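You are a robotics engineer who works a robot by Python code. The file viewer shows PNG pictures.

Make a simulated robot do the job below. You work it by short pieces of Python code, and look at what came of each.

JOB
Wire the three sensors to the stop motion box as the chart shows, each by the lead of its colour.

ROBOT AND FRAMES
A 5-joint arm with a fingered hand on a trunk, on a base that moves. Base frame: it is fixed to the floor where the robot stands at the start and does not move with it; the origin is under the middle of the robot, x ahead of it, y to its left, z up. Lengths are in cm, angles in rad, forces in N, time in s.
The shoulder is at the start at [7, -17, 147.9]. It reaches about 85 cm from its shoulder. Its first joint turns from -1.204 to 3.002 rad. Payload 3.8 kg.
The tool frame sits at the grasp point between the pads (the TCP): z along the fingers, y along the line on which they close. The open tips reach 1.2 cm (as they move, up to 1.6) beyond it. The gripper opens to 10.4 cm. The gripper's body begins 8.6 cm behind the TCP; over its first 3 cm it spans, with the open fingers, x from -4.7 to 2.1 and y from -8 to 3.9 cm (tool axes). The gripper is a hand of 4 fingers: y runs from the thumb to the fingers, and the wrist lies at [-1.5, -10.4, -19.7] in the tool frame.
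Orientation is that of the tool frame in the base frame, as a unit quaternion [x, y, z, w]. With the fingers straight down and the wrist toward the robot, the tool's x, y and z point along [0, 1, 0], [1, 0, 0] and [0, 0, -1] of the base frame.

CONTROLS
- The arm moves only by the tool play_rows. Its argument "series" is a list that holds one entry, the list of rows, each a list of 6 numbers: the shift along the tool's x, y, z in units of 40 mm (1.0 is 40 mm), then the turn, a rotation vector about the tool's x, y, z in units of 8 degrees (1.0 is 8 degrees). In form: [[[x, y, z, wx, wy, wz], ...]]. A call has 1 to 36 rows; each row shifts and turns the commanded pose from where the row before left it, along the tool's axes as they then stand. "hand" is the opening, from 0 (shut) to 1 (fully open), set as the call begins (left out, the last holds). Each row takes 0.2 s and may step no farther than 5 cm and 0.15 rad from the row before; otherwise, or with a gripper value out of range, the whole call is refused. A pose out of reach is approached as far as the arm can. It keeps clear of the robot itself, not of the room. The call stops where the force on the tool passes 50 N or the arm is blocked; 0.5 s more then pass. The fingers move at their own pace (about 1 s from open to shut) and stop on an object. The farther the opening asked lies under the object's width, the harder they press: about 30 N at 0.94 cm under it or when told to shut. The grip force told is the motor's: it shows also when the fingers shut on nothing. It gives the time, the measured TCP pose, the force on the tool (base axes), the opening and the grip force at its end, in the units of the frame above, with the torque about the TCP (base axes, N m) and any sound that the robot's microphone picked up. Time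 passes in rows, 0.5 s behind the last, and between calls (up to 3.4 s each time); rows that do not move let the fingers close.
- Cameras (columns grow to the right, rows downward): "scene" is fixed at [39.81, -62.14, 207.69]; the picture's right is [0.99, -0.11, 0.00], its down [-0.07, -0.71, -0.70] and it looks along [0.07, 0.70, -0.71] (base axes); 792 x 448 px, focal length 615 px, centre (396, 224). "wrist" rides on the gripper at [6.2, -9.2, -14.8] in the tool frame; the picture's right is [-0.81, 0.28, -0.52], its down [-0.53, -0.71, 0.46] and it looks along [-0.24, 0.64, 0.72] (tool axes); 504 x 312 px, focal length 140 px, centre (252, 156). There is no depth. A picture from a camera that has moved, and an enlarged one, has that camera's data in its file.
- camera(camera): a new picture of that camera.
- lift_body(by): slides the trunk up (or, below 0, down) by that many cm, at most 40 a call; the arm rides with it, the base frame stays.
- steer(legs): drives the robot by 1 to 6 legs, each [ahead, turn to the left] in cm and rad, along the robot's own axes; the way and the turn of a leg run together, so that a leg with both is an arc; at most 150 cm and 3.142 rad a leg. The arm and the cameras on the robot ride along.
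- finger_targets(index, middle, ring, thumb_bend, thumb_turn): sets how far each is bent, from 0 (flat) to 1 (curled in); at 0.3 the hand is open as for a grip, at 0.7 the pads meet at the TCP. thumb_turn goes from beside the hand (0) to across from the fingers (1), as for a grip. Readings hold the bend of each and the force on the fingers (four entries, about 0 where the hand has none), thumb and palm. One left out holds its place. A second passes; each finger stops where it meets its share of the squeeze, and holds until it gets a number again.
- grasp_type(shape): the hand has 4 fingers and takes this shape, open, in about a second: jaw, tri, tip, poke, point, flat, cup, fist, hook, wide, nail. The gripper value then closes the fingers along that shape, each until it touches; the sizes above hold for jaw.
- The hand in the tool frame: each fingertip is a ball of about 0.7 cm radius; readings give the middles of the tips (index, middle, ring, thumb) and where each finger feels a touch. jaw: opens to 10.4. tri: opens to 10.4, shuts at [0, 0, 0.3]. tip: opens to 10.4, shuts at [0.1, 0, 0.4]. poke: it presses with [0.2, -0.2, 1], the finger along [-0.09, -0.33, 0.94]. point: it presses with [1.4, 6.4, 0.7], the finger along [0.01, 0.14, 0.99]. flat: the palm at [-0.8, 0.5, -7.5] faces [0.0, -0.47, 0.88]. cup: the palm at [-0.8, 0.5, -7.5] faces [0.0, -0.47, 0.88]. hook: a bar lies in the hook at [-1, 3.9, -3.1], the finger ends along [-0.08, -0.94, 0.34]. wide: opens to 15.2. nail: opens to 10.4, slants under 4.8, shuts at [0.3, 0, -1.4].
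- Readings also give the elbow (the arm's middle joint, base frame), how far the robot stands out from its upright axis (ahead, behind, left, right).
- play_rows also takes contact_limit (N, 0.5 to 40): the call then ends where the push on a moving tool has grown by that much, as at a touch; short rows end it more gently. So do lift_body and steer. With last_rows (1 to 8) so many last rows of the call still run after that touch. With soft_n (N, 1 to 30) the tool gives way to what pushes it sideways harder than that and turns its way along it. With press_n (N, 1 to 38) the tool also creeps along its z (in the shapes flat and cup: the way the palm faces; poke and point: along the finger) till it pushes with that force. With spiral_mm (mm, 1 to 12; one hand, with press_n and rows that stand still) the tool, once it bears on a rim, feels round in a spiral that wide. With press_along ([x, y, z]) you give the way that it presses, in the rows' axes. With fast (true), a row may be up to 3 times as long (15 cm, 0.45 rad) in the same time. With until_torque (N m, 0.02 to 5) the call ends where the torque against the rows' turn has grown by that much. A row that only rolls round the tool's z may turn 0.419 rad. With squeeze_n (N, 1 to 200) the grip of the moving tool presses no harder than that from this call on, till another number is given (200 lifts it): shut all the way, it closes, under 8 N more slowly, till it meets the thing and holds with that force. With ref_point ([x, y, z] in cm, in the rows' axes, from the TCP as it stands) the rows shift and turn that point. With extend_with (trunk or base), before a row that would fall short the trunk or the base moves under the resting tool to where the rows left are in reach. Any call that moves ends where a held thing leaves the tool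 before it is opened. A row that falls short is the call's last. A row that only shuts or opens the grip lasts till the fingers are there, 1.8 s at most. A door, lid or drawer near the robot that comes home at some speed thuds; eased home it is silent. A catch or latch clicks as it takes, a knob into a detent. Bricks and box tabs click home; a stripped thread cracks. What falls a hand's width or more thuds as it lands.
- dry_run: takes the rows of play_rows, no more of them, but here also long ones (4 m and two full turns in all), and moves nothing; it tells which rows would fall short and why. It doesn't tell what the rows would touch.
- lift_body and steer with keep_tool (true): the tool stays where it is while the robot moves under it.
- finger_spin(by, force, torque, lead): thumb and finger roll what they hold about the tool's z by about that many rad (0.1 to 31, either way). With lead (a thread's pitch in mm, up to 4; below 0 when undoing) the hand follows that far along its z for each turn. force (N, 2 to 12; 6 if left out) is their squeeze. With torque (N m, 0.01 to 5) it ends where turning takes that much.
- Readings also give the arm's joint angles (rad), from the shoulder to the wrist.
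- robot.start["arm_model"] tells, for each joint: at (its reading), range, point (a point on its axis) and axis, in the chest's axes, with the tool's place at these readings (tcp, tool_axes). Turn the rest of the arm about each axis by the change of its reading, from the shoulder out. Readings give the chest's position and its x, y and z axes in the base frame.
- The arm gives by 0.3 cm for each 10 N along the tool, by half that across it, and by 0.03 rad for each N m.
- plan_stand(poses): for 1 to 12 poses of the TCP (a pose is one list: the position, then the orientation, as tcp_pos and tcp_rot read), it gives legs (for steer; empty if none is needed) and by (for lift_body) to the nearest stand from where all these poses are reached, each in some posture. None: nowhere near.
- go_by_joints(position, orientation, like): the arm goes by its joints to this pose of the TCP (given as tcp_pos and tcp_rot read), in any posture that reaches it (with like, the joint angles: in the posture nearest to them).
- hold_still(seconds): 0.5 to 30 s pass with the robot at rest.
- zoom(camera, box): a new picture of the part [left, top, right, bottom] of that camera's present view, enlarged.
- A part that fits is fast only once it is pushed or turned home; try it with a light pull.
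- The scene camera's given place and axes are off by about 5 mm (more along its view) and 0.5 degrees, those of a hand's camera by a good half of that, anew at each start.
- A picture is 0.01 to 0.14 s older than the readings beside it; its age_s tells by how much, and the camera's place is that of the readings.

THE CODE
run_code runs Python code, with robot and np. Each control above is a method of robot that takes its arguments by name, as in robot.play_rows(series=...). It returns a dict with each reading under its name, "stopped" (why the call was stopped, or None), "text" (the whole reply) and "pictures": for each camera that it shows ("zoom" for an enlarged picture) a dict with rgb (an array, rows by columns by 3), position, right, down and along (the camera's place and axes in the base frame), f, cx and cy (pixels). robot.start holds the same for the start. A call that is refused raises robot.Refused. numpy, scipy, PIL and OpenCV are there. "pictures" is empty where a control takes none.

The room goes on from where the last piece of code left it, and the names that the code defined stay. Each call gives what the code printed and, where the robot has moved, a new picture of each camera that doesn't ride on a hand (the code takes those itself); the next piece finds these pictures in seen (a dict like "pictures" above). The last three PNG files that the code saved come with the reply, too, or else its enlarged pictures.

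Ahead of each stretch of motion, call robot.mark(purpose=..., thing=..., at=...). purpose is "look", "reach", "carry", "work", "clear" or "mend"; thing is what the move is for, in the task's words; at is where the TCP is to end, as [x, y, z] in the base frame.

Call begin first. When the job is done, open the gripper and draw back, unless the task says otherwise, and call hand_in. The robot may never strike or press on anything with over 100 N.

Request:
begin()

```text
The code runs in /workdir/runs/start0.
clock: 0.0
tcp_pos: [40.82, -25.97, 115.31]
tcp_rot: [0.707, 0.707, 0.0, -0.001]
wrist_force: [-0.7, -0.3, 0.5]
moment: [0.02, -0.03, -0.02]
finger_gap: 10.34
grasp_force: 0.0
shape: jaw
bend: [0.3, 0.3, 0.3, 0.3, 0.97]
finger forces: [0.0, 0.0, 0.0, 0.0, 0.1, 0.0]
fingertips: [[0.59, 5.77, 0.31], [-1.13, 5.92, 0.46], [-2.83, 5.88, 0.02], [-0.05, -5.89, 0.21]]
joint angles: [-0.925, 2.372, 0.0, 2.4, 0.0, -0.829, 2.372]
elbow: [28.47, -40.55, 160.19]
trunk travel left (down, up): [-93.2, 0.8]
robot x, y, heading: [0.11, -0.12, -0.001]
stands out: [48.3, 27.2, 30.9, 48.5]
chest position: [0.13, -0.05, 148.03]
chest axes: [[1.0, 0.0, -0.0001], [0.0, 1.0, 0.0002], [0.0001, -0.0002, 1.0]]
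at 0 s; pictures: scene
```

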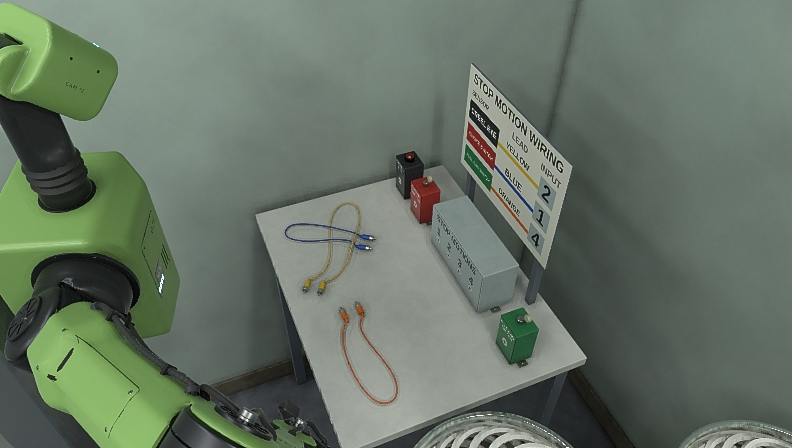

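```python
import json
print({k:(v if k!='pictures' else None) for k,v in robot.start.items()})
from PIL import Image
def sv(p,n,s=1):
    im=Image.fromarray(p['rgb'] if isinstance(p,dict) else p)
    if s!=1: im=im.resize((int(im.width*s),int(im.height*s)),Image.LANCZOS)
    im.save(n)
for i,b in enumerate([[440,50,600,280],[380,130,560,380],[270,190,420,420]]):
    r=robot.zoom(camera='scene',box=b)
    p=r['pictures']['zoom']
    print({k:v for k,v in p.items() if k!='rgb'},p['rgb'].shape)
    sv(p,f'z{i}.png')
```

```text
{'stopped': None, 'text': 'clock: 0.0\ntcp_pos: [40.82, -25.97, 115.31]\ntcp_rot: [0.707, 0.707, 0.0, -0.001]\nwrist_force: [-0.7, -0.3, 0.5]\nmoment: [0.02, -0.03, -0.02]\nfinger_gap: 10.34\ngrasp_force: 0.0\nshape: jaw\nbend: [0.3, 0.3, 0.3, 0.3, 0.97]\nfinger forces: [0.0, 0.0, 0.0, 0.0, 0.1, 0.0]\nfingertips: [[0.59, 5.77, 0.31], [-1.13, 5.92, 0.46], [-2.83, 5.88, 0.02], [-0.05, -5.89, 0.21]]\njoint angles: [-0.925, 2.372, 0.0, 2.4, 0.0, -0.829, 2.372]\nelbow: [28.47, -40.55, 160.19]\ntrunk travel left (down, up): [-93.2, 0.8]\nrobot x, y, heading: [0.11, -0.12, -0.001]\nstands out: [48.3, 27.2, 30.9, 48.5]\nchest position: [0.13, -0.05, 148.03]\nchest axes: [[1.0, 0.0, -0.0001], [0.0, 1.0, 0.0002], [0.0001, -0.0002, 1.0]]', 'clock': 0.0, 'tcp_pos': [40.82, -25.97, 115.31], 'tcp_rot': [0.707, 0.707, 0.0, -0.001], 'wrist_force': [-0.7, -0.3, 0.5], 'moment': [0.02, -0.03, -0.02], 'finger_gap': 10.34, 'grasp_force': 0.0, 'shape': 'jaw', 'bend': [0.3, 0.3, 0.3, 0.3, 0.97], 'finger forces': [0.0, 0.0, 0.0, 0.0, 0.1, 0.0], 'fingertips': [[0.59, 5.77, 0.31], [-1.13, 5.92, 0.46], [-2.83, 5.88, 0.02], [-0.05, -5.89, 0.21]], 'joint angles': [-0.925, 2.372, 0.0, 2.4, 0.0, -0.829, 2.372], 'elbow': [28.47, -40.55, 160.19], 'trunk travel left (down, up)': [-93.2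, 0.8], 'robot x, y, heading': [0.11, -0.12, -0.001], 'stands out': [48.3, 27.2, 30.9, 48.5], 'chest position': [0.13, -0.05, 148.03], 'chest axes': [[1.0, 0.0, -0.0001], [0.0, 1.0, 0.0002], [0.0001, -0.0002, 1.0]], 'pictures': None, 'arm_model': {'at': [-0.92485, 2.37208, 0.0, 2.39913, 0.0, -0.82816, 2.37208], 'range': [[-1.15192, 2.96706], [-0.40143, 2.56563], [0.0, 0.0], [0.03491, 2.51327], [0.0, 0.0], [-2.00713, 2.00713], [-3.00197, 3.00197]], 'point': [[6.99, -10.01, 0.01], [6.99, -16.93, 0.01], [12.83, -24.01, 4.42], [28.25, -40.55, 12.33], [30.57, -37.29, 3.66], [30.27, -27.42, -12.89], [33.58, -27.42, -17.28]], 'axis': [[0.0, -1.0, 0.0002], [-0.6019, 0.0002, 0.7985], [0.0, 0.0, 0.0], [0.5556, 0.7183, 0.4187], [0.0, 0.0, 0.0], [0.5556, 0.7183, 0.4187], [0.6019, -0.0001, -0.7986]], 'slides': [False, False, False, False, False, False, False], 'tcp': [40.72, -25.92, -32.61], 'tool_axes': [[0.0, 1.0, -0.0001], [1.0, 0.0, 0.0001], [0.0001, -0.0001, -1.0]]}}
{'position': array([ 39.81, -62.14, 207.69]), 'right': array([ 0.9944, -0.1058,  0.    ]), 'down': array([-0.075 , -0.7054, -0.7049]), 'along': array([ 0.0746,  0.7009, -0.7094]), 'f': 1198.8, 'cx': 154.5, 'cy': 338.9, 'age_s': 0.108} (448, 792, 3)
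{'position': array([ 39.81, -62.14, 207.69]), 'right': array([ 0.9944, -0.1058,  0.    ]), 'down': array([-0.075 , -0.7054, -0.7049]), 'along': array([ 0.0746,  0.7009, -0.7094]), 'f': 1102.9, 'cx': 263.4, 'cy': 168.4, 'age_s': 0.108} (448, 792, 3)
{'position': array([ 39.81, -62.14, 207.69]), 'right': array([ 0.9944, -0.1058,  0.    ]), 'down': array([-0.075 , -0.7054, -0.7049]), 'along': array([ 0.0746,  0.7009, -0.7094]), 'f': 1198.8, 'cx': 495.3, 'cy': 66.2, 'age_s': 0.108} (448, 792, 3)
at 0 s; pictures: z0.png, z1.png, z2.png
```

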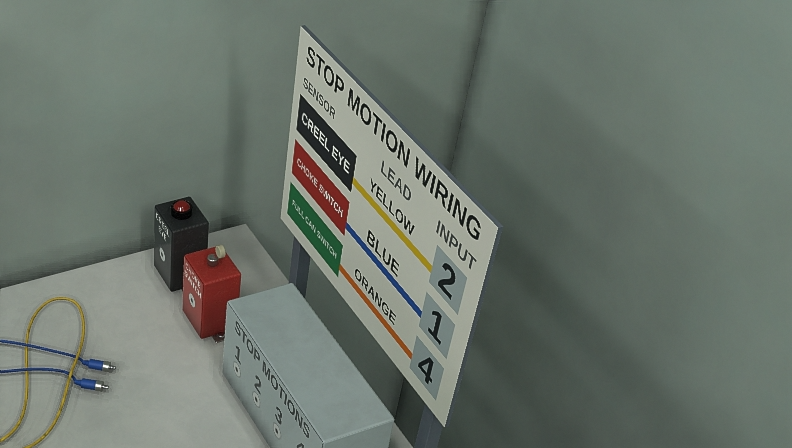

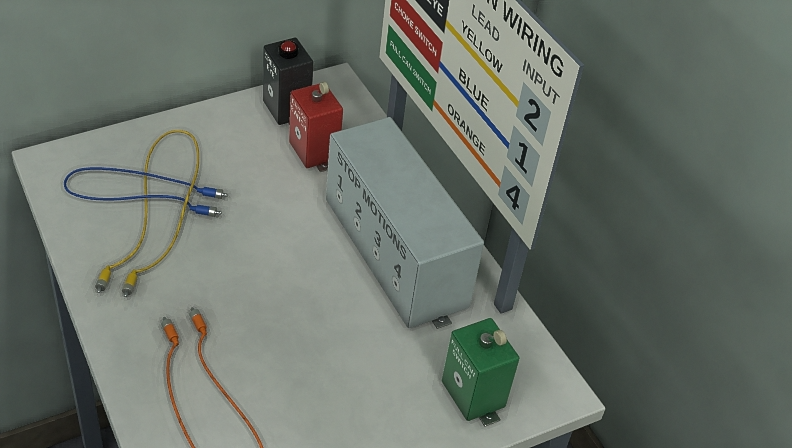

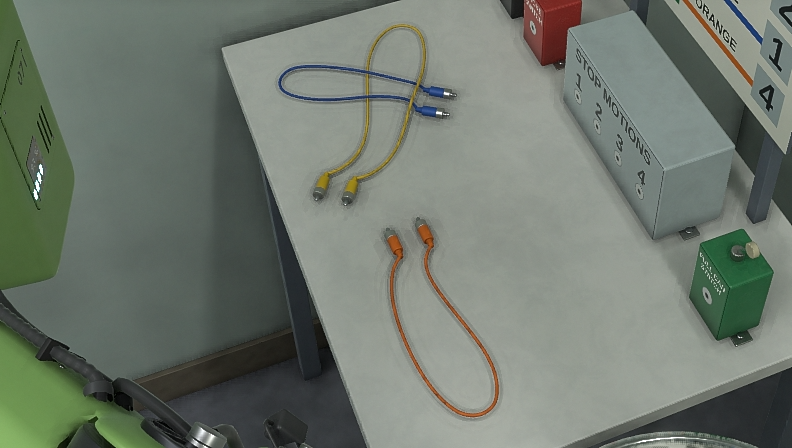

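```python
Z={}
def zz(name,b,cam='scene'):
    r=robot.zoom(camera=cam,box=b)
    p=r['pictures']['zoom']; Z[name]=p
    print(name,{k:(np.round(v,3) if k!='rgb' else 0) for k,v in p.items() if k in('f','cx','cy')})
    sv(p,name+'.png'); return p
zz('a',[280,195,412,270]);zz('b',[285,262,417,337]);zz('c',[370,145,502,220])
```

```text
a {'f': np.float64(3676.2), 'cx': np.float64(694.7), 'cy': np.float64(173.2)}
b {'f': np.float64(3676.2), 'cx': np.float64(664.8), 'cy': np.float64(-227.0)}
c {'f': np.float64(3676.2), 'cx': np.float64(157.1), 'cy': np.float64(471.9)}
at 0 s; pictures: a.png, b.png, c.png
```

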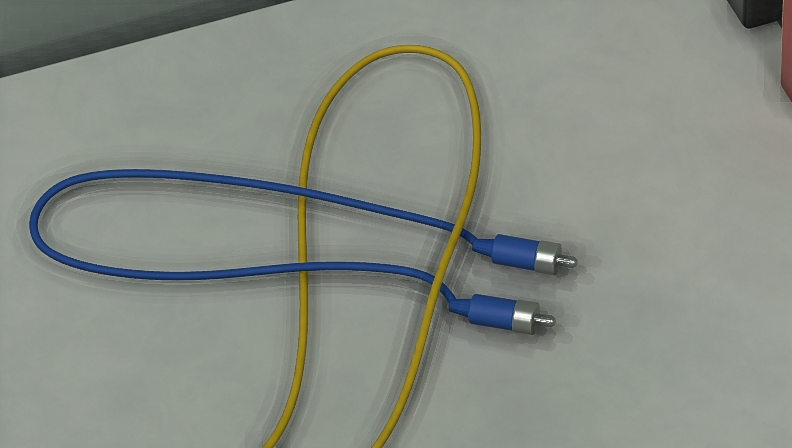

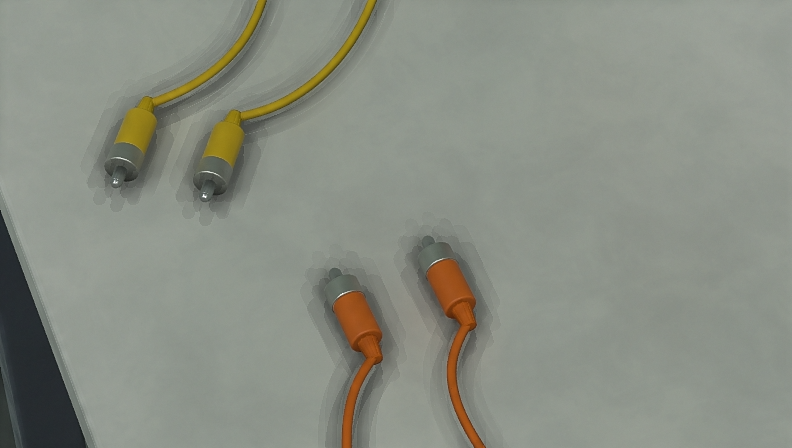

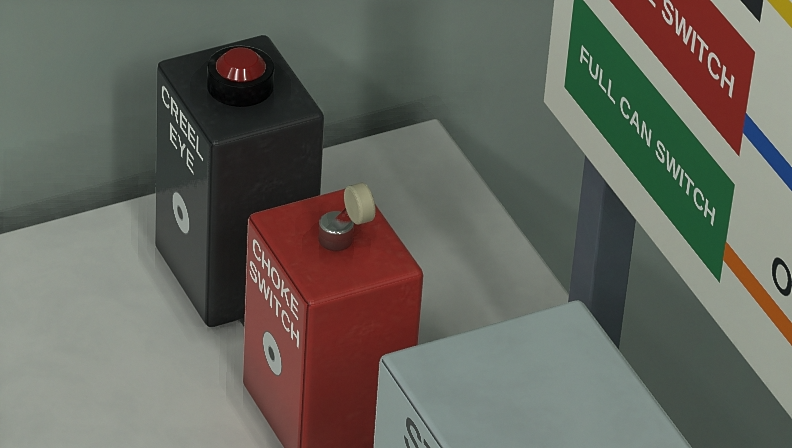

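```python
zz('d',[400,215,552,315]);zz('e',[455,295,587,370]);
p=robot.camera(camera='wrist')['pictures']['wrist'];sv(p,'w.png',2);print({k:v for k,v in p.items() if k!='rgb'})
```

```text
d {'f': np.float64(2757.1), 'cx': np.float64(37.6), 'cy': np.float64(40.3)}
e {'f': np.float64(3676.2), 'cx': np.float64(-350.7), 'cy': np.float64(-424.1)}
{'position': array([ 31.41, -19.76, 130.16]), 'right': array([ 0.2751, -0.8106,  0.5169]), 'down': array([-0.7138, -0.5324, -0.4551]), 'along': array([ 0.6441, -0.2437, -0.7251]), 'f': 140.1, 'cx': 252.0, 'cy': 156.0, 'age_s': 0.112}
at 0 s; pictures: d.png, e.png, w.png
```

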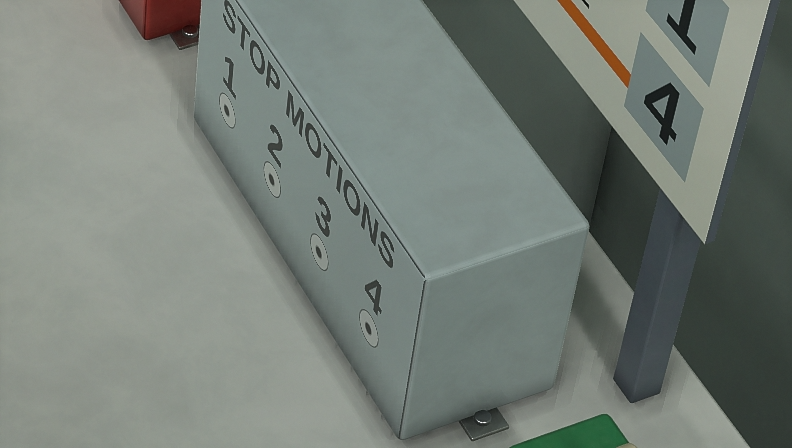

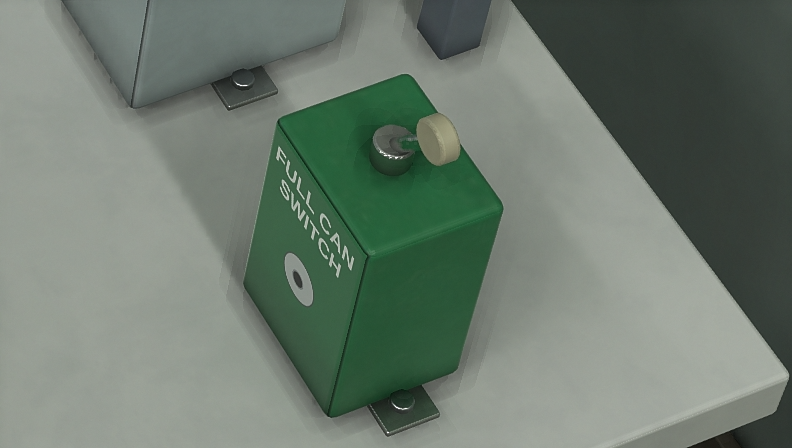

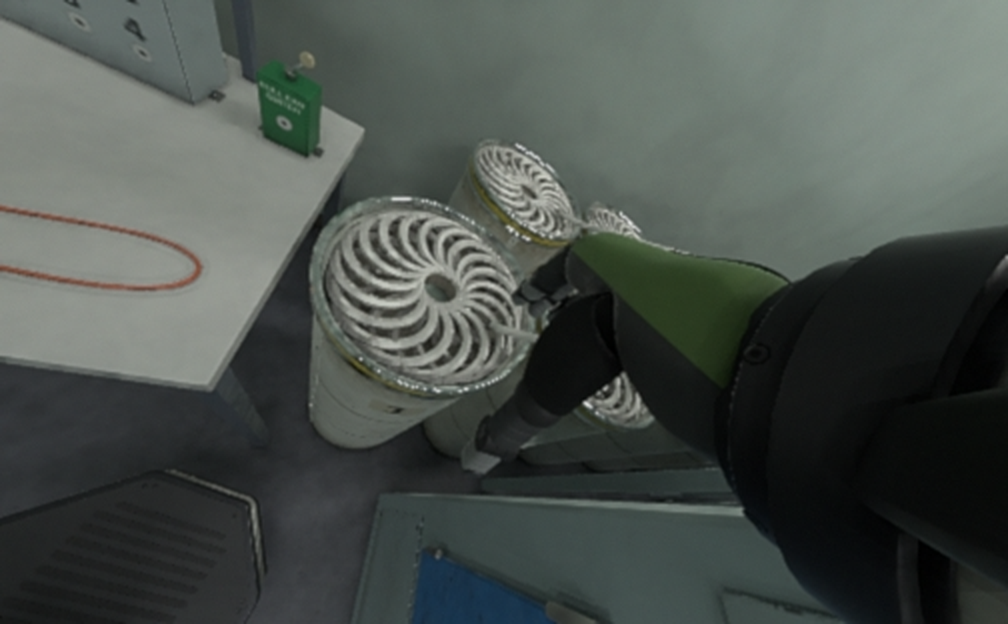

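```python
W0=p
S0=robot.start['pictures']['scene']
def ray(p,u,v):
    d=np.array(p['along'])+np.array(p['right'])*(u-p['cx'])/p['f']+np.array(p['down'])*(v-p['cy'])/p['f']
    return np.array(p['position'],float),d/np.linalg.norm(d)
def tri(*rs):
    A=np.zeros((3,3));b=np.zeros(3)
    for o,d in rs:
        M=np.eye(3)-np.outer(d,d);A+=M;b+=M@o
    x=np.linalg.solve(A,b)
    return x,[round(float(np.linalg.norm(np.cross(x-o,d))),2) for o,d in rs]
def onz(p,u,v,z):
    o,d=ray(p,u,v);return o+d*(z-o[2])/d[2]
def proj(p,x):
    q=np.array(x)-p['position'];z=q@p['along']
    return np.array([p['cx']+p['f']*(q@p['right'])/z,p['cy']+p['f']*(q@p['down'])/z])
np.set_printoptions(precision=2,suppress=True,linewidth=160)
print(tri(ray(Z['e'],298,279),ray(W0,142,61.5)))
print(tri(ray(Z['d'],369,328),ray(W0,71,26)))
print(tri(ray(Z['d'],319,252),ray(W0,41,10.5)))
print(tri(ray(Z['e'],789,375),ray(W0,182.5,64.5)))
print(tri(ray(Z['e'],133,107),ray(W0,97,51)))
zz('w1',[0,0,168,104],'wrist');zz('w2',[0,80,168,184],'wrist');zz('w3',[100,20,200,82],'wrist')
```

```text
(array([71.56, 12.65, 93.62]), [0.73, 0.73])
(array([66.54, 27.39, 94.36]), [0.54, 0.54])
(array([64.81, 32.27, 94.78]), [0.36, 0.36])
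(array([90.66, 10.2 , 88.19]), [0.89, 0.89])
(array([67.71, 23.08, 90.5 ]), [0.64, 0.64])
w1 {'f': np.float64(420.2), 'cx': np.float64(756.0), 'cy': np.float64(468.0)}
w2 {'f': np.float64(420.2), 'cx': np.float64(756.0), 'cy': np.float64(228.0)}
w3 {'f': np.float64(704.9), 'cx': np.float64(765.3), 'cy': np.float64(684.4)}
at 0 s; pictures: w1.png, w2.png, w3.png
```

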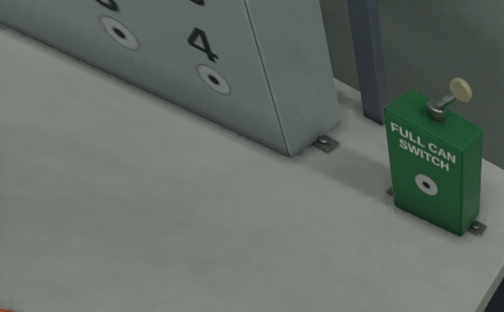

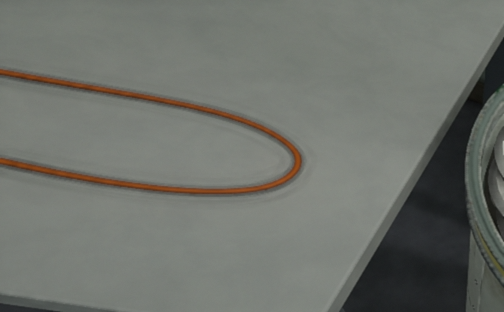

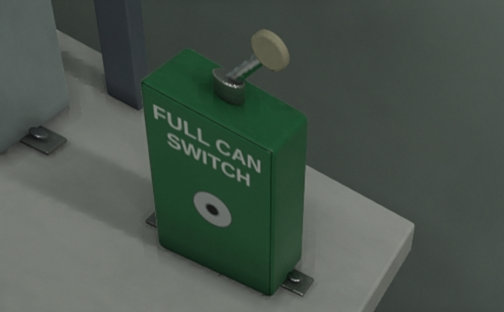

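```python
import cv2
def topview(p,z,x0,x1,y0,y1,s=8):
    xs=np.arange(x1,x0,-1/s);ys=np.arange(y1,y0,-1/s)
    X,Y=np.meshgrid(xs,ys,indexing='ij')
    q=np.stack([X,Y,np.full_like(X,z)],-1)-p['position']
    zz_=q@p['along'];u=p['cx']+p['f']*(q@p['right'])/zz_;v=p['cy']+p['f']*(q@p['down'])/zz_
    im=cv2.remap(p['rgb'],(u-.5).astype('f4'),(v-.5).astype('f4'),cv2.INTER_CUBIC)
    im[zz_<0]=0
    for x in range(int(np.ceil(x0/10))*10,int(x1)+1,10):
        r=int((x1-x)*s);cv2.line(im,(0,r),(im.shape[1],r),(255,255,0),1);cv2.putText(im,f'x{x}',(2,r-2),0,.4,(255,255,255))
    for y in range(int(np.ceil(y0/10))*10,int(y1)+1,10):
        c=int((y1-y)*s);cv2.line(im,(c,0),(c,im.shape[0]),(255,255,0),1);cv2.putText(im,f'y{y}',(c+2,12),0,.4,(255,255,255))
    return im
sv(topview(S0,89.5,0,100,-30,90),'top.png')
sv(topview(W0,89.5,0,100,-70,50),'topw.png')
for n,(u,v) in dict(far_l=(256,214),near_r=(586,359)).items(): print(n,onz(S0,u,v,89.5))
print(onz(Z['c'],438,120,89.5), onz(W0,106.5,193,89.5),onz(W0,182.5,64.5,89.5))
for a,b in [((298,279),(212,209)),((331,416),(271,295)),((789,375),(413,225)),((369,256),(274,147)),((279,121),(143,81)),((408,73),(189,49)),((502,207),(306,117)),((402,400),(295,277)),((243,77),(40,132)),((443,59),(139,109))]:
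    print(tri(ray(Z['e'],*a),ray(Z['w3'],*b)))
```

```text
far_l [14.34 62.57 89.5 ]
near_r [89.76  8.1  89.5 ]
[68.86 77.85 89.5 ] [36.41 -6.3  89.5 ] [89.27 10.31 89.5 ]
(array([71.56, 12.64, 93.63]), [0.73, 0.73])
(array([72.75,  9.69, 89.03]), [0.82, 0.82])
(array([90.81, 10.45, 87.83]), [0.92, 0.92])
(array([72.65,  9.58, 99.4 ]), [0.73, 0.73])
(array([70.82, 15.63, 99.23]), [0.63, 0.63])
(array([76.11, 17.38, 99.01]), [0.6, 0.6])
(array([78.12, 11.56, 98.7 ]), [0.71, 0.71])
(array([75.52, 10.  , 89.14]), [0.8, 0.8])
(array([72.53, 24.49, 89.9 ]), [0.62, 0.62])
(array([81.  , 25.36, 89.  ]), [0.76, 0.76])
at 0 s; pictures: top.png, topw.png
```

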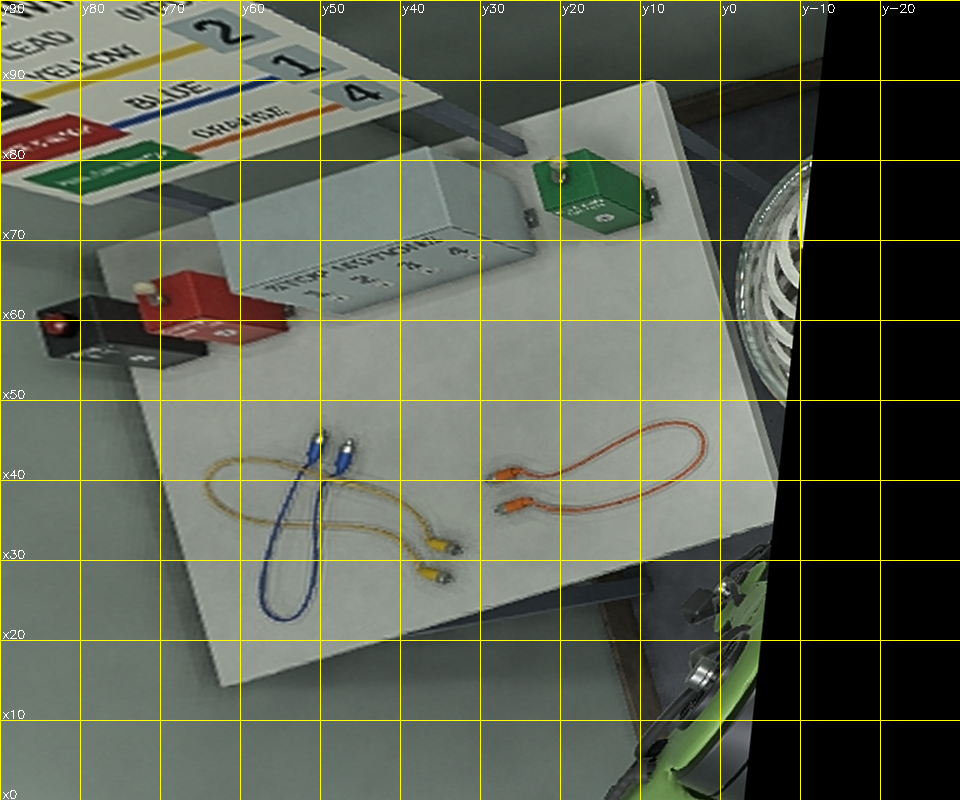

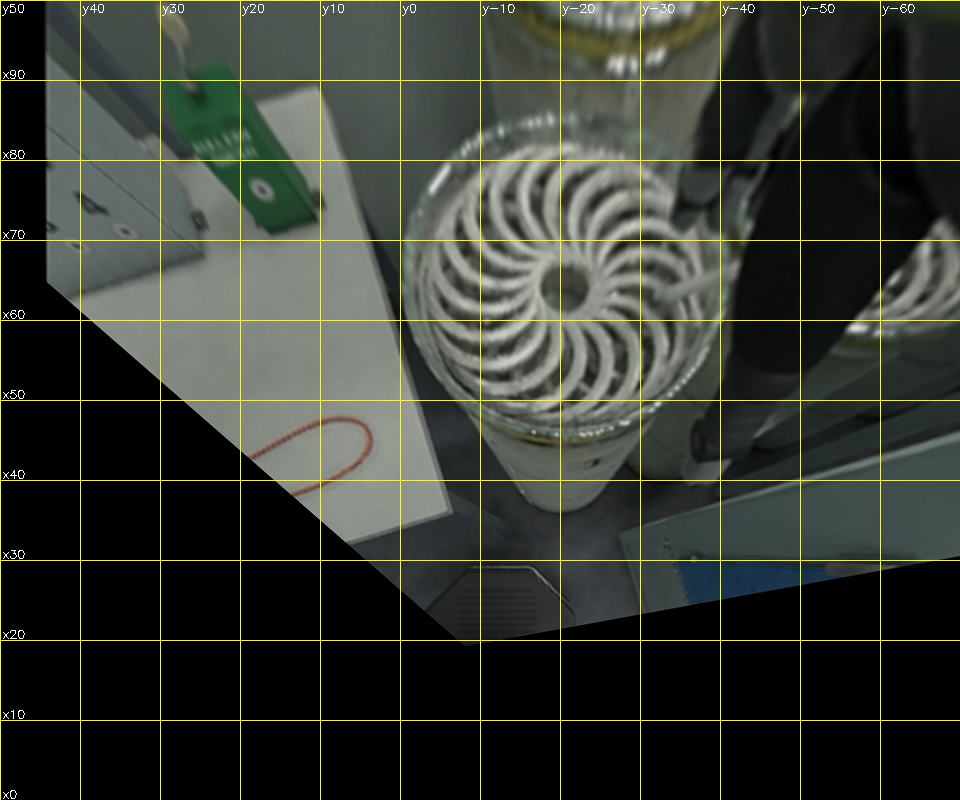

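```python
from scipy.spatial.transform import Rotation as Rot
AM=robot.start['arm_model']
AP=np.array(AM['point'],float);AA=np.array(AM['axis'],float);A0=np.array(AM['at']);RNG=np.array(AM['range'])
T0=np.array(AM['tcp']);R0=np.array(AM['tool_axes']).T
J=[0,1,3,5,6]
def rod(a,t):
    a=a/np.linalg.norm(a);K=np.array([[0,-a[2],a[1]],[a[2],0,-a[0]],[-a[1],a[0],0]])
    return np.eye(3)+np.sin(t)*K+(1-np.cos(t))*K@K
def fk(q5):
    R=np.eye(3);t=np.zeros(3);pts=[];axs=[]
    for k,j in enumerate(J):
        pts.append(R@AP[j]+t);axs.append(R@AA[j])
        Rj=rod(AA[j],q5[k]-A0[j]);tj=AP[j]-Rj@AP[j]
        t=R@tj+t;R=R@Rj
    return R@T0+t,R@R0,np.array(pts),np.array(axs)
x=fk(np.zeros(5));print(x)
x=fk(A0[J]);print(x)
for uv in [(220,400),(305,378),(570,385),(620,445)]:
    print(uv,onz(S0,*uv,0),onz(S0,*uv,8))
zz('f',[180,330,400,448]);zz('g',[500,330,720,448]);zz('w4',[0,156,252,312],'wrist')
```

```text
(array([  3.46, -15.44, -84.33]), array([[ 0. ,  0.8, -0.6],
       [ 1. , -0. , -0. ],
       [-0. , -0.6, -0.8]]), array([[  6.99, -10.01,   0.01],
       [  6.99, -16.93,   0.01],
       [  9.95, -16.94, -33.94],
       [  6.99, -16.94, -62.29],
       [  6.99, -16.94, -67.79]]), array([[ 0., -1.,  0.],
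       [-1.,  0.,  0.],
       [-0., -1.,  0.],
       [-0., -1.,  0.],
       [-0., -0., -1.]]))
(array([ 40.72, -25.92, -32.61]), array([[ 0.,  1.,  0.],
       [ 1.,  0., -0.],
       [-0.,  0., -1.]]), array([[  6.99, -10.01,   0.01],
       [  6.99, -16.93,   0.01],
       [ 28.25, -40.55,  12.33],
       [ 30.27, -27.42, -12.89],
       [ 33.58, -27.42, -17.28]]), array([[ 0.  , -1.  ,  0.  ],
       [-0.6 ,  0.  ,  0.8 ],
       [ 0.56,  0.72,  0.42],
       [ 0.56,  0.72,  0.42],
       [ 0.6 , -0.  , -0.8 ]]))
(220, 400) [-12.91  58.56   0.  ] [-10.88  53.91   8.  ]
(305, 378) [18.42 64.48  0.  ] [19.25 59.6   8.  ]
(570, 385) [117.92  50.89   0.  ] [114.91  46.54   8.  ]
(620, 445) [128.19  26.13   0.  ] [124.79  22.73   8.  ]
f {'f': np.float64(2215.6), 'cx': np.float64(777.6), 'cy': np.float64(-358.4)}
g {'f': np.float64(2215.6), 'cx': np.float64(-374.4), 'cy': np.float64(-358.4)}
w4 {'f': np.float64(280.1), 'cx': np.float64(504.0), 'cy': np.float64(0.0)}
at 0 s; pictures: f.png, g.png, w4.png
```

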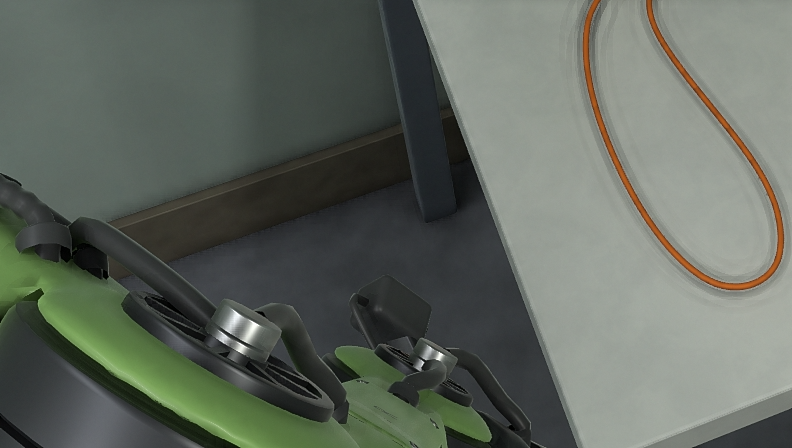

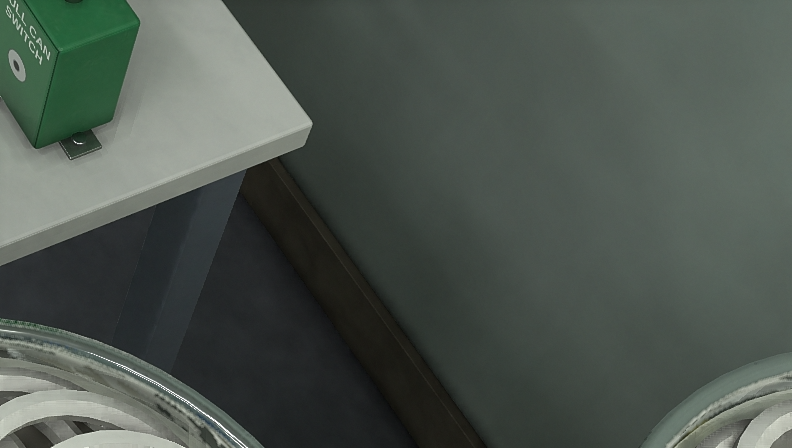

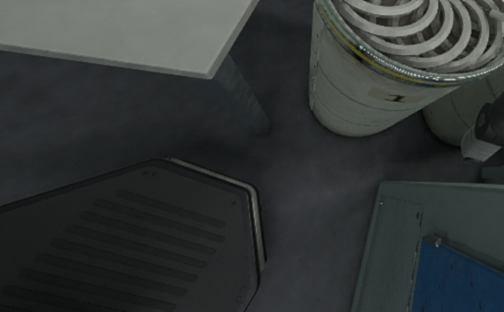

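```python
ZT=89.3
c_nl=onz(S0,256,214,ZT);c_fl=onz(Z['c'],438,120,ZT);c_fr=onz(Z['e'],789,375,ZT)
print(c_nl,c_fl,c_fr)
print(np.degrees(np.arctan2(*(c_fl-c_nl)[[1,0]])),np.degrees(np.arctan2(*(c_fl-c_fr)[[1,0]])))
e1=onz(Z['f'],416,0,ZT);e2=onz(Z['f'],590,447,ZT);print(np.degrees(np.arctan2(*(e1-e2)[[1,0]])))
TH=np.radians(16.5)
U=np.array([np.cos(TH),np.sin(TH),0]);V=np.array([-np.sin(TH),np.cos(TH),0]);UP=np.array([0,0,1.])
def uv(x): return np.array([x@U,x@V,x[2]])
def xy(t): return t[0]*U+t[1]*V+t[2]*UP
print('table',uv(c_nl),uv(c_fl),uv(c_fr),uv(onz(W0,106.5,193,ZT)))
print('left wall',uv(onz(Z['f'],170,262,0)),uv(onz(Z['f'],410,180,0)),'leg',uv(onz(Z['f'],427,222,0)),uv(onz(Z['f'],456,210,0)))
print('back wall',uv(onz(Z['g'],240,195,0)),uv(onz(Z['g'],420,447,0)))
print('machine',uv(onz(Z['w4'],381,183,0)),uv(onz(Z['w4'],352,312,0)),onz(Z['w4'],381,183,0),onz(Z['w4'],352,312,0))
print('leg',uv(onz(Z['w4'],268,133,0)))
for z in (20,30):print('base',[onz(Z['w4'],*a,z) for a in [(0,205),(160,157),(255,188),(266,262)]])
print('plugs')
PL={'b1':('a',(495,249),(577,262)),'b2':('a',(470,308),(555,321)),'y1':('b',(143,110),(116,185)),'y2':('b',(231,123),(204,199)),'o1':('b',(367,340),(333,270)),'o2':('b',(461,308),(426,238))}
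for k,(n,a,b) in PL.items():
    a=uv(onz(Z[n],*a,ZT+.75));b=uv(onz(Z[n],*b,ZT+.75));print(k,a,b,np.linalg.norm(a-b).round(2),np.degrees(np.arctan2(*(b-a)[[1,0]])).round(1))
print('sockets')
for k,(n,a) in {'blk':('c',(180,212)),'red':('c',(271,353)),'1':('d',(227,110)),'2':('d',(272,180)),'3':('d',(319,252)),'4':('d',(369,328)),'grn':('e',(298,279))}.items():
    print(k,uv(onz(Z[n],*a,ZT+4.5)))
print('bottoms',uv(onz(Z['d'],401,438,ZT)),uv(onz(Z['d'],194,118,ZT)),uv(onz(Z['d'],553,387,ZT)),uv(onz(Z['e'],331,416,ZT)),uv(onz(Z['e'],244,285,ZT)),uv(onz(Z['c'],208,326,ZT)),uv(onz(Z['c'],155,246,ZT)),uv(onz(Z['c'],243,384,ZT)))
```

```text
[14.3  62.78 89.3 ] [68.91 78.09 89.3 ] [90.12  8.51 89.3 ]
15.662513041743953 106.95646667652495
107.46271890847926
table [31.54 56.13 89.3 ] [88.25 55.3  89.3 ] [ 88.83 -17.44  89.3 ] [ 33.16 -16.32  89.3 ]
left wall [ 7.04 60.28  0.  ] [32.6  60.08  0.  ] leg [32.87 54.55  0.  ] [36.09 54.75  0.  ]
back wall [128.1   18.43   0.  ] [128.64 -11.72   0.  ]
machine [ 23.22 -53.08   0.  ] [ -9.97 -53.27   0.  ] [ 37.34 -44.3    0.  ] [  5.57 -53.91   0.  ]
leg [ 36.16 -12.93   0.  ]
base [array([10.73, 25.96, 20.  ]), array([25.01, 11.17, 20.  ]), array([ 25.53, -10.92,  20.  ]), array([ 13.58, -23.43,  20.  ])]
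base [array([12.6 , 21.81, 30.  ]), array([25.59,  8.36, 30.  ]), array([ 26.06, -11.72,  30.  ]), array([ 15.2 , -23.09,  30.  ])]
plugs
b1 [55.43 36.07 90.05] [58.49 33.94 90.05] 3.73 -34.8
b2 [53.19 33.16 90.05] [56.33 31.02 90.05] 3.8 -34.2
y1 [37.93 27.19 90.05] [35.78 23.82 90.05] 4.0 -122.7
y2 [41.08 25.13 90.05] [38.86 21.77 90.05] 4.03 -123.5
o1 [42.64 12.64 90.05] [42.52 16.38 90.05] 3.74 91.9
o2 [46.57 12.68 90.05] [46.47 16.46 90.05] 3.78 91.4
sockets
blk [71.56 49.08 93.8 ]
red [71.61 38.61 93.8 ]
1 [71.76 24.32 93.8 ]
2 [71.77 18.53 93.8 ]
3 [71.82 12.85 93.8 ]
4 [71.9   7.13 93.8 ]
grn [71.98 -9.12 93.8 ]
bottoms [72.05  2.94 89.3 ] [71.71 28.24 89.3 ] [81.19  2.8  89.3 ] [ 72.15 -12.41  89.3 ] [71.98 -6.13 89.3 ] [71.63 45.78 89.3 ] [71.5  51.99 89.3 ] [71.58 41.52 89.3 ]
at 0 s; pictures: none, as the robot has not moved
```

```python
SH=np.array([6.99,-16.935,0.01])
_t,_R,_p,_a=fk(np.zeros(5))
WT=_R.T@(_p[3]-_t);A7T=_R.T@_a[4];RZ=_R.copy();print(WT,A7T,RZ)
def Ry_(t): return rod(np.array([0,-1.,0]),t)
def Rx_(t): return rod(np.array([-1.,0,0]),t)
L1=np.array([2.96,0,-33.95]);L2=np.array([-2.96,0,-28.35])
LO=RNG[J,0];HI=RNG[J,1]
def wrap(a): return (a+np.pi)%(2*np.pi)-np.pi
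def armsol(w):
    # w: wrist relative to the shoulder in chest axes -> list of (q1,q2,q4,Rforearm,elbow)
    l1=np.linalg.norm(L1);l2=np.linalg.norm(L2);d=np.linalg.norm(w)
    c=(d*d-l1*l1-l2*l2)/(2*l1*l2)
    if abs(c)>1: return []
    e=np.arccos(c)+np.arctan2(2.96,33.95)+np.arctan2(2.96,28.35)
    v=L1+Ry_(e)@L2;a=v[0];b=-v[2]
    s=-w[1]/b
    if abs(s)>1: return []
    out=[]
    for q2 in (np.arcsin(s),np.pi-np.arcsin(s)):
        v2=Rx_(q2)@v
        q1=wrap(np.arctan2(w[0],-w[2])-np.arctan2(v2[0],-v2[2]))
        Ru=Ry_(q1)@Rx_(q2)
        out.append((q1,q2,e,Ru@Ry_(e),Ru@L1))
    return out
def ik(pc,Rc):
    # pose in chest frame -> list of (q5, residual angle, elbow rel chest, wrist)
    w=pc+Rc@WT;out=[]
    for q1,q2,e,Rf,el in armsol(w-SH):
        a=Rf.T@(Rc@A7T);res=np.arcsin(np.clip(a[1],-1,1));q6=np.arctan2(a[0],-a[2])
        M=(Rf@Ry_(q6)).T@Rc@RZ.T
        q7=-np.arctan2(M[1,0]-M[0,1],M[0,0]+M[1,1])
        out.append((np.array([q1,q2,e,q6,q7]),res,el+SH,w))
    return out
print(ik(T0,R0))
def marg(q): return float(np.min(np.minimum(q-LO,HI-q)))
def Rz(t): return np.array([[np.cos(t),-np.sin(t),0],[np.sin(t),np.cos(t),0],[0,0,1]])
def toolR(head,tilt,roll,kind):
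    # table frame; head: plug heading; tilt>0 fingers lean toward the plug tip; roll about plug axis
    d=np.array([np.cos(head),np.sin(head),0])
    z=np.sin(tilt)*d-np.cos(tilt)*UP;f=np.cos(tilt)*d+np.sin(tilt)*UP
    x=f if kind=='A' else -f
    return rod(d,roll)@np.stack([x,np.cross(z,x),z],1)
def tochest(p,R,st):
    Rb=Rz(st[2]);return Rb.T@(p-np.array([st[0],st[1],st[3]])),Rb.T@R
def roots(fn,xs,st):
    prev=None;out=[]
    for x in xs:
        p,R=fn(x);s=ik(*tochest(p,R,st))
        if prev and s and prev[1]:
            for b in (0,1):
                r0,r1=prev[1][b][1],s[b][1]
                if r0*r1<=0:
                    xx=prev[0]+(x-prev[0])*r0/(r0-r1+1e-12)
                    s2=ik(*tochest(*fn(xx),st))
                    if s2 and abs(s2[b][1])<.02 and marg(s2[b][0])>0.03: out.append((xx,b,s2[b]))
        prev=(x,s)
    return out
D=np.radians
SV={'blk':49.08,'red':38.6,'1':24.3,'2':18.5,'4':7.1,'grn':-9.1}
import time;t=time.time()
for kind in 'AB':
  for st in [(5,10,D(0),130),(10,20,D(0),130),(10,20,D(30),130),(10,20,D(60),130),(10,20,D(30),145),(10,20,D(60),145),(15,20,D(90),140)]:
    o=[]
    for k,v in SV.items():
        r=roots(lambda x:(np.array([69,v,93.8]),toolR(0,D(30),x,kind)),D(np.arange(-90,91,10)),st)
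        o.append(k+':'+','.join(f'{np.degrees(x):.0f}/{b}/{marg(s[0]):.2f}' for x,b,s in r))
    print(kind,np.round(st,2),o)
print(time.time()-t)
```

```text
[ -1.5  -10.45 -19.72] [-0.   0.6  0.8] [[ 0.   0.8 -0.6]
 [ 1.  -0.  -0. ]
 [-0.  -0.6 -0.8]]
[(array([-0.09,  0.77,  2.4 , -1.5 ,  0.57]), np.float64(0.5432974978326754), array([  7.82, -40.55, -24.54]), array([ 30.27, -27.42, -12.89])), (array([-0.92,  2.37,  2.4 , -0.83,  2.37]), np.float64(0.00013699182377890372), array([ 28.25, -40.55,  12.33]), array([ 30.27, -27.42, -12.89]))]
A [  5.  10.   0. 130.] ['blk:', 'red:', '1:', '2:64/0/0.03', '4:53/0/0.21', 'grn:36/0/0.35']
A [ 10.  20.   0. 130.] ['blk:', 'red:', '1:62/0/0.06', '2:56/0/0.16', '4:42/0/0.26', 'grn:23/0/0.32']
A [ 10.    20.     0.52 130.  ] ['blk:71/0/0.19', 'red:59/0/0.35', '1:40/0/0.14', '2:32/0/0.08,55/1/0.04', '4:15/0/0.05', 'grn:-9/0/0.18']
A [ 10.    20.     1.05 130.  ] ['blk:40/0/0.12', 'red:67/1/0.11', '1:', '2:', '4:', 'grn:']
A [ 10.    20.     0.52 145.  ] ['blk:68/0/0.23', 'red:59/0/0.36', '1:43/0/0.55', '2:37/0/0.56', '4:23/0/0.56', 'grn:7/0/0.51']
A [ 10.    20.     1.05 145.  ] ['blk:47/0/0.04', 'red:33/0/0.08', '1:13/0/0.11,86/0/0.46', '2:5/0/0.11,68/0/0.25', '4:-8/0/0.09', 'grn:']
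A [ 15.    20.     1.57 140.  ] ['blk:69/0/0.23', 'red:', '1:', '2:', '4:', 'grn:']
B [  5.  10.   0. 130.] ['blk:', 'red:', '1:', '2:', '4:-24/0/0.12', 'grn:-39/0/0.37']
B [ 10.  20.   0. 130.] ['blk:', 'red:', '1:', '2:-20/0/0.07', '4:-32/0/0.26', 'grn:-50/0/0.32']
B [ 10.    20.     0.52 130.  ] ['blk:-7/0/0.16', 'red:-18/0/0.29', '1:-35/0/0.20', '2:-42/0/0.15', '4:-57/0/0.12', 'grn:-79/0/0.26,34/0/0.63']
B [ 10.    20.     1.05 130.  ] ['blk:-35/0/0.25,46/0/0.84', 'red:-49/0/0.05,-9/1/0.20,13/0/0.53', '1:', '2:', '4:', 'grn:']
B [ 10.    20.     0.52 145.  ] ['blk:-11/0/0.20', 'red:-19/0/0.31', '1:-33/0/0.50', '2:-39/0/0.58', '4:-52/0/0.63', 'grn:-68/0/0.74']
B [ 10.    20.     1.05 145.  ] ['blk:-31/0/0.67', 'red:-43/0/0.57,47/0/0.94', '1:-61/0/0.43,2/0/0.44', '2:-68/0/0.41,-11/0/0.27', '4:-81/0/0.44', 'grn:']
B [ 15.    20.     1.57 140.  ] ['blk:-76/0/0.12', 'red:', '1:', '2:', '4:', 'grn:']
0.7037818431854248
at 0 s; pictures: none, as the robot has not moved
```

```python
PP={'b2':([54.2,32.5],-34.2),'y2':([40.4,24.1],-123.5),'o2':([46.5,13.9],91.5)}
for st in [(0,0,D(-16.5),148),(0,0,D(30),140),(0,20,D(0),140),(5,20,D(15),140),(5,20,D(30),140),(5,20,D(45),140),(5,20,D(60),140),(0,0,D(60),140),(0,0,D(90),140),(5,27,D(0),140),(5,27,D(-15),140)]:
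  print('stand',st[0],st[1],round(np.degrees(st[2])),st[3])
  for kind in 'AB':
    for k,(p_,h_) in PP.items():
        o=[]
        for ro in (-15,0,15):
            r=roots(lambda x:(np.array([*p_,90.3]),toolR(D(h_),x,D(ro),kind)),D(np.arange(-60,71,10)),st)
            o.append(f'r{ro}: '+','.join(f'{np.degrees(x):.0f}/{b}/{marg(s[0]):.2f}' for x,b,s in r))
        print('   ',kind,k,o)
```

```text
stand 0 0 -16 148
    A b2 ['r-15: ', 'r0: ', 'r15: ']
    A y2 ['r-15: ', 'r0: ', 'r15: ']
    A o2 ['r-15: ', 'r0: ', 'r15: ']
    B b2 ['r-15: ', 'r0: ', 'r15: ']
    B y2 ['r-15: ', 'r0: ', 'r15: ']
    B o2 ['r-15: ', 'r0: ', 'r15: ']
stand 0 0 30 140
    A b2 ['r-15: ', 'r0: ', 'r15: ']
    A y2 ['r-15: ', 'r0: ', 'r15: ']
    A o2 ['r-15: 33/0/0.33', 'r0: 27/0/0.35', 'r15: 19/0/0.35']
    B b2 ['r-15: -3/0/0.17', 'r0: 1/0/0.15', 'r15: 9/0/0.13']
    B y2 ['r-15: ', 'r0: ', 'r15: ']
    B o2 ['r-15: ', 'r0: ', 'r15: ']
stand 0 20 0 140
    A b2 ['r-15: ', 'r0: ', 'r15: ']
    A y2 ['r-15: ', 'r0: ', 'r15: ']
    A o2 ['r-15: 6/0/0.16', 'r0: 10/0/0.20', 'r15: 11/0/0.23']
    B b2 ['r-15: ', 'r0: ', 'r15: ']
    B y2 ['r-15: ', 'r0: ', 'r15: ']
    B o2 ['r-15: ', 'r0: ', 'r15: ']
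stand 5 20 15 140
    A b2 ['r-15: ', 'r0: ', 'r15: ']
    A y2 ['r-15: ', 'r0: ', 'r15: ']
    A o2 ['r-15: 13/0/0.46', 'r0: 8/0/0.42', 'r15: 4/0/0.45']
    B b2 ['r-15: -2/0/0.13', 'r0: 11/0/0.08', 'r15: ']
    B y2 ['r-15: -47/0/0.11', 'r0: -51/0/0.06', 'r15: -52/0/0.05']
    B o2 ['r-15: ', 'r0: ', 'r15: ']
stand 5 20 30 140
    A b2 ['r-15: ', 'r0: ', 'r15: ']
    A y2 ['r-15: ', 'r0: ', 'r15: ']
    A o2 ['r-15: 50/0/0.46', 'r0: 10/0/0.35', 'r15: -5/0/0.39']
    B b2 ['r-15: 8/0/0.34', 'r0: 17/0/0.32', 'r15: 25/0/0.30']
    B y2 ['r-15: ', 'r0: ', 'r15: ']
    B o2 ['r-15: ', 'r0: ', 'r15: ']
stand 5 20 45 140
    A b2 ['r-15: ', 'r0: ', 'r15: ']
    A y2 ['r-15: ', 'r0: ', 'r15: ']
    A o2 ['r-15: ', 'r0: ', 'r15: -16/0/0.34,28/0/0.16']
    B b2 ['r-15: 18/0/0.59', 'r0: 19/0/0.57', 'r15: 17/0/0.58']
    B y2 ['r-15: ', 'r0: ', 'r15: ']
    B o2 ['r-15: ', 'r0: ', 'r15: ']
stand 5 20 60 140
    A b2 ['r-15: ', 'r0: ', 'r15: ']
    A y2 ['r-15: ', 'r0: ', 'r15: ']
    A o2 ['r-15: ', 'r0: ', 'r15: -31/0/0.22']
    B b2 ['r-15: 26/0/0.53', 'r0: 19/0/0.48', 'r15: -4/0/0.49']
    B y2 ['r-15: ', 'r0: ', 'r15: ']
    B o2 ['r-15: ', 'r0: ', 'r15: ']
stand 0 0 60 140
    A b2 ['r-15: ', 'r0: ', 'r15: ']
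    A y2 ['r-15: ', 'r0: ', 'r15: ']
    A o2 ['r-15: ', 'r0: ', 'r15: -11/0/0.26,48/0/0.48']
    B b2 ['r-15: 15/0/0.63', 'r0: 14/0/0.66', 'r15: 10/0/0.70']
    B y2 ['r-15: ', 'r0: ', 'r15: ']
    B o2 ['r-15: ', 'r0: ', 'r15: ']
stand 0 0 90 140
    A b2 ['r-15: ', 'r0: ', 'r15: 44/0/0.07']
    A y2 ['r-15: -17/0/0.14', 'r0: ', 'r15: ']
    A o2 ['r-15: ', 'r0: 3/0/0.06', 'r15: ']
    B b2 ['r-15: 40/0/0.60', 'r0: 27/0/0.77', 'r15: -47/0/0.70']
    B y2 ['r-15: -25/0/0.22', 'r0: ', 'r15: ']
    B o2 ['r-15: 69/0/0.12', 'r0: ', 'r15: ']
stand 5 27 0 140
    A b2 ['r-15: ', 'r0: ', 'r15: ']
    A y2 ['r-15: ', 'r0: ', 'r15: ']
    A o2 ['r-15: 0/0/0.32', 'r0: 2/0/0.34', 'r15: 3/0/0.35']
    B b2 ['r-15: ', 'r0: ', 'r15: ']
    B y2 ['r-15: -35/0/0.08', 'r0: ', 'r15: ']
    B o2 ['r-15: ', 'r0: ', 'r15: ']
stand 5 27 -15 140
    A b2 ['r-15: ', 'r0: ', 'r15: ']
    A y2 ['r-15: ', 'r0: ', 'r15: ']
    A o2 ['r-15: ', 'r0: 5/0/0.08', 'r15: 11/0/0.13']
    B b2 ['r-15: ', 'r0: ', 'r15: ']
    B y2 ['r-15: ', 'r0: ', 'r15: ']
    B o2 ['r-15: ', 'r0: ', 'r15: ']
at 0 s; pictures: none, as the robot has not moved
```

```python
import itertools
def search(p,R,us,vs,psis,hs=np.arange(112,149,3.)):
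    out=[]
    for bu,bv,ps in itertools.product(us,vs,psis):
        prev=None
        for h in hs:
            s=ik(*tochest(p,R,(bu,bv,D(ps),h)))
            if s and prev and prev[1]:
                for b in (0,1):
                    r0,r1=prev[1][b][1],s[b][1]
                    if r0*r1<=0:
                        hh=prev[0]+(h-prev[0])*r0/(r0-r1+1e-12)
                        s2=ik(*tochest(p,R,(bu,bv,D(ps),hh)))
                        if s2 and abs(s2[b][1])<.02 and marg(s2[b][0])>.08:
                            out.append((bu,bv,ps,round(hh,1),b,round(marg(s2[b][0]),2),s2[b][0].round(2)))
            prev=(h,s)
    return out
t=time.time()
for kind in 'AB':
  for tilt in (0,20,35):
    o=search(np.array([40.4,24.1,90.3]),toolR(D(-123.5),D(tilt),0,kind),[-20,-10,0,10],[-20,-10,0,10,20,28],range(-45,181,15))
    o.sort(key=lambda r:-r[5])
    print(kind,tilt,len(o))
    for r in o[:10]:print('   ',r)
print(time.time()-t)
```

```text
A 0 24
    (10, -20, 90, np.float64(120.8), 1, 0.37, array([-0.78,  2.16,  1.9 ,  0.32,  1.39]))
    (0, -10, 75, np.float64(119.5), 1, 0.35, array([-0.79,  2.21,  1.83,  0.54,  1.22]))
    (-10, -10, 75, np.float64(118.4), 1, 0.3, array([-0.85,  2.16,  1.46,  0.87,  1.14]))
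    (0, -20, 90, np.float64(123.8), 1, 0.27, array([-0.88,  2.03,  1.57,  0.59,  1.23]))
    (-10, -20, 90, np.float64(120.4), 1, 0.24, array([-0.91,  1.99,  1.19,  0.96,  1.19]))
    (-20, 20, 45, np.float64(115.9), 1, 0.2, array([-0.96,  2.33,  1.27,  1.25,  0.77]))
    (10, 0, 75, np.float64(127.6), 1, 0.18, array([-0.97,  2.05,  2.24,  0.02,  0.99]))
    (10, -10, 90, np.float64(130.9), 1, 0.15, array([-1.  ,  1.9 ,  2.02,  0.1 ,  1.06]))
    (0, -20, 135, np.float64(144.5), 0, 0.14, array([-1.01,  0.99,  0.82,  0.89,  0.82]))
    (10, -20, 135, np.float64(147.8), 0, 0.14, array([-1.01,  0.98,  1.19,  0.52,  0.82]))
A 20 8
    (0, -20, 90, np.float64(113.0), 1, 0.34, array([-0.82,  2.16,  1.31,  1.17,  1.58]))
    (10, 0, 75, np.float64(124.0), 1, 0.2, array([-0.95,  2.21,  2.06,  0.48,  1.33]))
    (10, 10, 60, np.float64(121.2), 1, 0.18, array([-0.9 ,  2.38,  2.22,  0.47,  1.25]))
    (10, -10, 90, np.float64(127.1), 1, 0.16, array([-0.99,  2.03,  1.82,  0.57,  1.38]))
    (-10, -20, 105, np.float64(118.7), 1, 0.09, array([-1.06,  1.79,  0.7 ,  1.54,  1.35]))
    (0, 0, 75, np.float64(127.0), 1, 0.09, array([-1.07,  2.14,  1.68,  0.78,  1.21]))
    (0, 10, 60, np.float64(125.6), 1, 0.09, array([-1.06,  2.32,  1.82,  0.75,  1.12]))
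    (0, -20, 105, np.float64(127.7), 1, 0.08, array([-1.07,  1.8 ,  1.17,  1.06,  1.35]))
A 35 9
    (10, 0, 75, np.float64(117.7), 1, 0.29, array([-0.87,  2.28,  1.94,  0.85,  1.57]))
    (10, -10, 90, np.float64(121.3), 1, 0.21, array([-0.94,  2.08,  1.69,  0.93,  1.61]))
    (10, -20, 105, np.float64(122.9), 1, 0.18, array([-0.97,  1.9 ,  1.37,  1.09,  1.65]))
    (0, -20, 105, np.float64(119.3), 1, 0.13, array([-1.02,  1.86,  0.99,  1.46,  1.59]))
    (0, 0, 75, np.float64(121.0), 1, 0.12, array([-1.04,  2.22,  1.56,  1.13,  1.43]))
    (0, 10, 60, np.float64(119.8), 1, 0.12, array([-1.03,  2.41,  1.7 ,  1.09,  1.33]))
    (0, -10, 90, np.float64(121.4), 1, 0.11, array([-1.04,  2.03,  1.33,  1.24,  1.5 ]))
    (10, 10, 60, np.float64(112.2), 1, 0.11, array([-0.73,  2.46,  2.13,  0.89,  1.54]))
    (-10, -10, 90, np.float64(113.6), 1, 0.1, array([-1.05,  2.02,  0.87,  1.7 ,  1.49]))
B 0 12
    (-20, 20, 60, np.float64(144.8), 0, 0.56, array([-0.16,  0.65,  1.54, -1.45,  1.72]))
    (-10, 28, 60, np.float64(144.3), 0, 0.53, array([-0.59,  0.72,  1.9 , -1.47,  2.  ]))
    (-20, 28, 45, np.float64(137.1), 0, 0.41, array([-0.07,  0.64,  1.78, -1.6 ,  1.45]))
    (-20, 0, 75, np.float64(140.2), 0, 0.33, array([ 0.11,  0.64,  1.4 , -1.68,  1.77]))
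    (-10, -10, 90, np.float64(145.4), 0, 0.31, array([ 0.06,  0.57,  1.31, -1.69,  2.02]))
    (-10, 10, 75, np.float64(144.1), 0, 0.3, array([-0.32,  0.61,  1.78, -1.7 ,  2.02]))
    (0, 10, 90, np.float64(146.9), 0, 0.29, array([-0.61,  0.53,  1.91, -1.72,  2.37]))
    (0, 20, 90, np.float64(146.5), 0, 0.23, array([-0.92,  0.59,  1.99, -1.54,  2.55]))
    (-10, 20, 60, np.float64(137.2), 0, 0.18, array([-0.36,  0.67,  2.08, -1.82,  1.84]))
    (0, 20, 75, np.float64(137.5), 0, 0.13, array([-0.77,  0.68,  2.31, -1.88,  2.29]))
B 20 9
    (-20, 28, 60, np.float64(147.9), 0, 0.5, array([-0.09,  0.65,  1.27, -1.51,  1.46]))
    (-20, 10, 75, np.float64(147.8), 0, 0.42, array([ 0.13,  0.61,  1.02, -1.59,  1.55]))
    (-20, -20, 105, np.float64(129.8), 0, 0.32, array([ 0.72,  0.95,  0.36, -1.68,  1.44]))
    (-20, -10, 90, np.float64(138.2), 0, 0.27, array([ 0.49,  0.72,  0.73, -1.73,  1.52]))
    (-10, 28, 60, np.float64(144.3), 0, 0.22, array([-0.35,  0.62,  1.75, -1.79,  1.61]))
    (10, 28, 90, np.float64(143.6), 0, 0.16, array([-0.99,  0.38,  2.15, -1.83,  2.28]))
    (-10, -10, 90, np.float64(142.9), 0, 0.13, array([ 0.3 ,  0.57,  1.02, -1.88,  1.7 ]))
    (-20, 20, 60, np.float64(136.9), 0, 0.09, array([ 0.05,  0.67,  1.56, -1.91,  1.37]))
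    (-10, 10, 75, np.float64(144.5), 0, 0.09, array([-0.09,  0.55,  1.53, -1.92,  1.69]))
B 35 1
    (-20, 28, 60, np.float64(138.5), 0, 0.09, array([ 0.  ,  0.72,  1.4 , -1.92,  1.22]))
6.22860312461853
at 0 s; pictures: none, as the robot has not moved
```

```python
zz('w5',[210,180,294,245],'wrist');zz('w6',[230,115,314,167],'wrist');zz('w7',[200,100,400,260],'wrist')
```

```text
w5 {'f': np.float64(672.3), 'cx': np.float64(252.0), 'cy': np.float64(-115.2)}
w6 {'f': np.float64(840.4), 'cx': np.float64(132.0), 'cy': np.float64(246.0)}
w7 {'f': np.float64(273.1), 'cx': np.float64(158.4), 'cy': np.float64(109.2)}
at 0 s; pictures: w5.png, w6.png, w7.png
```

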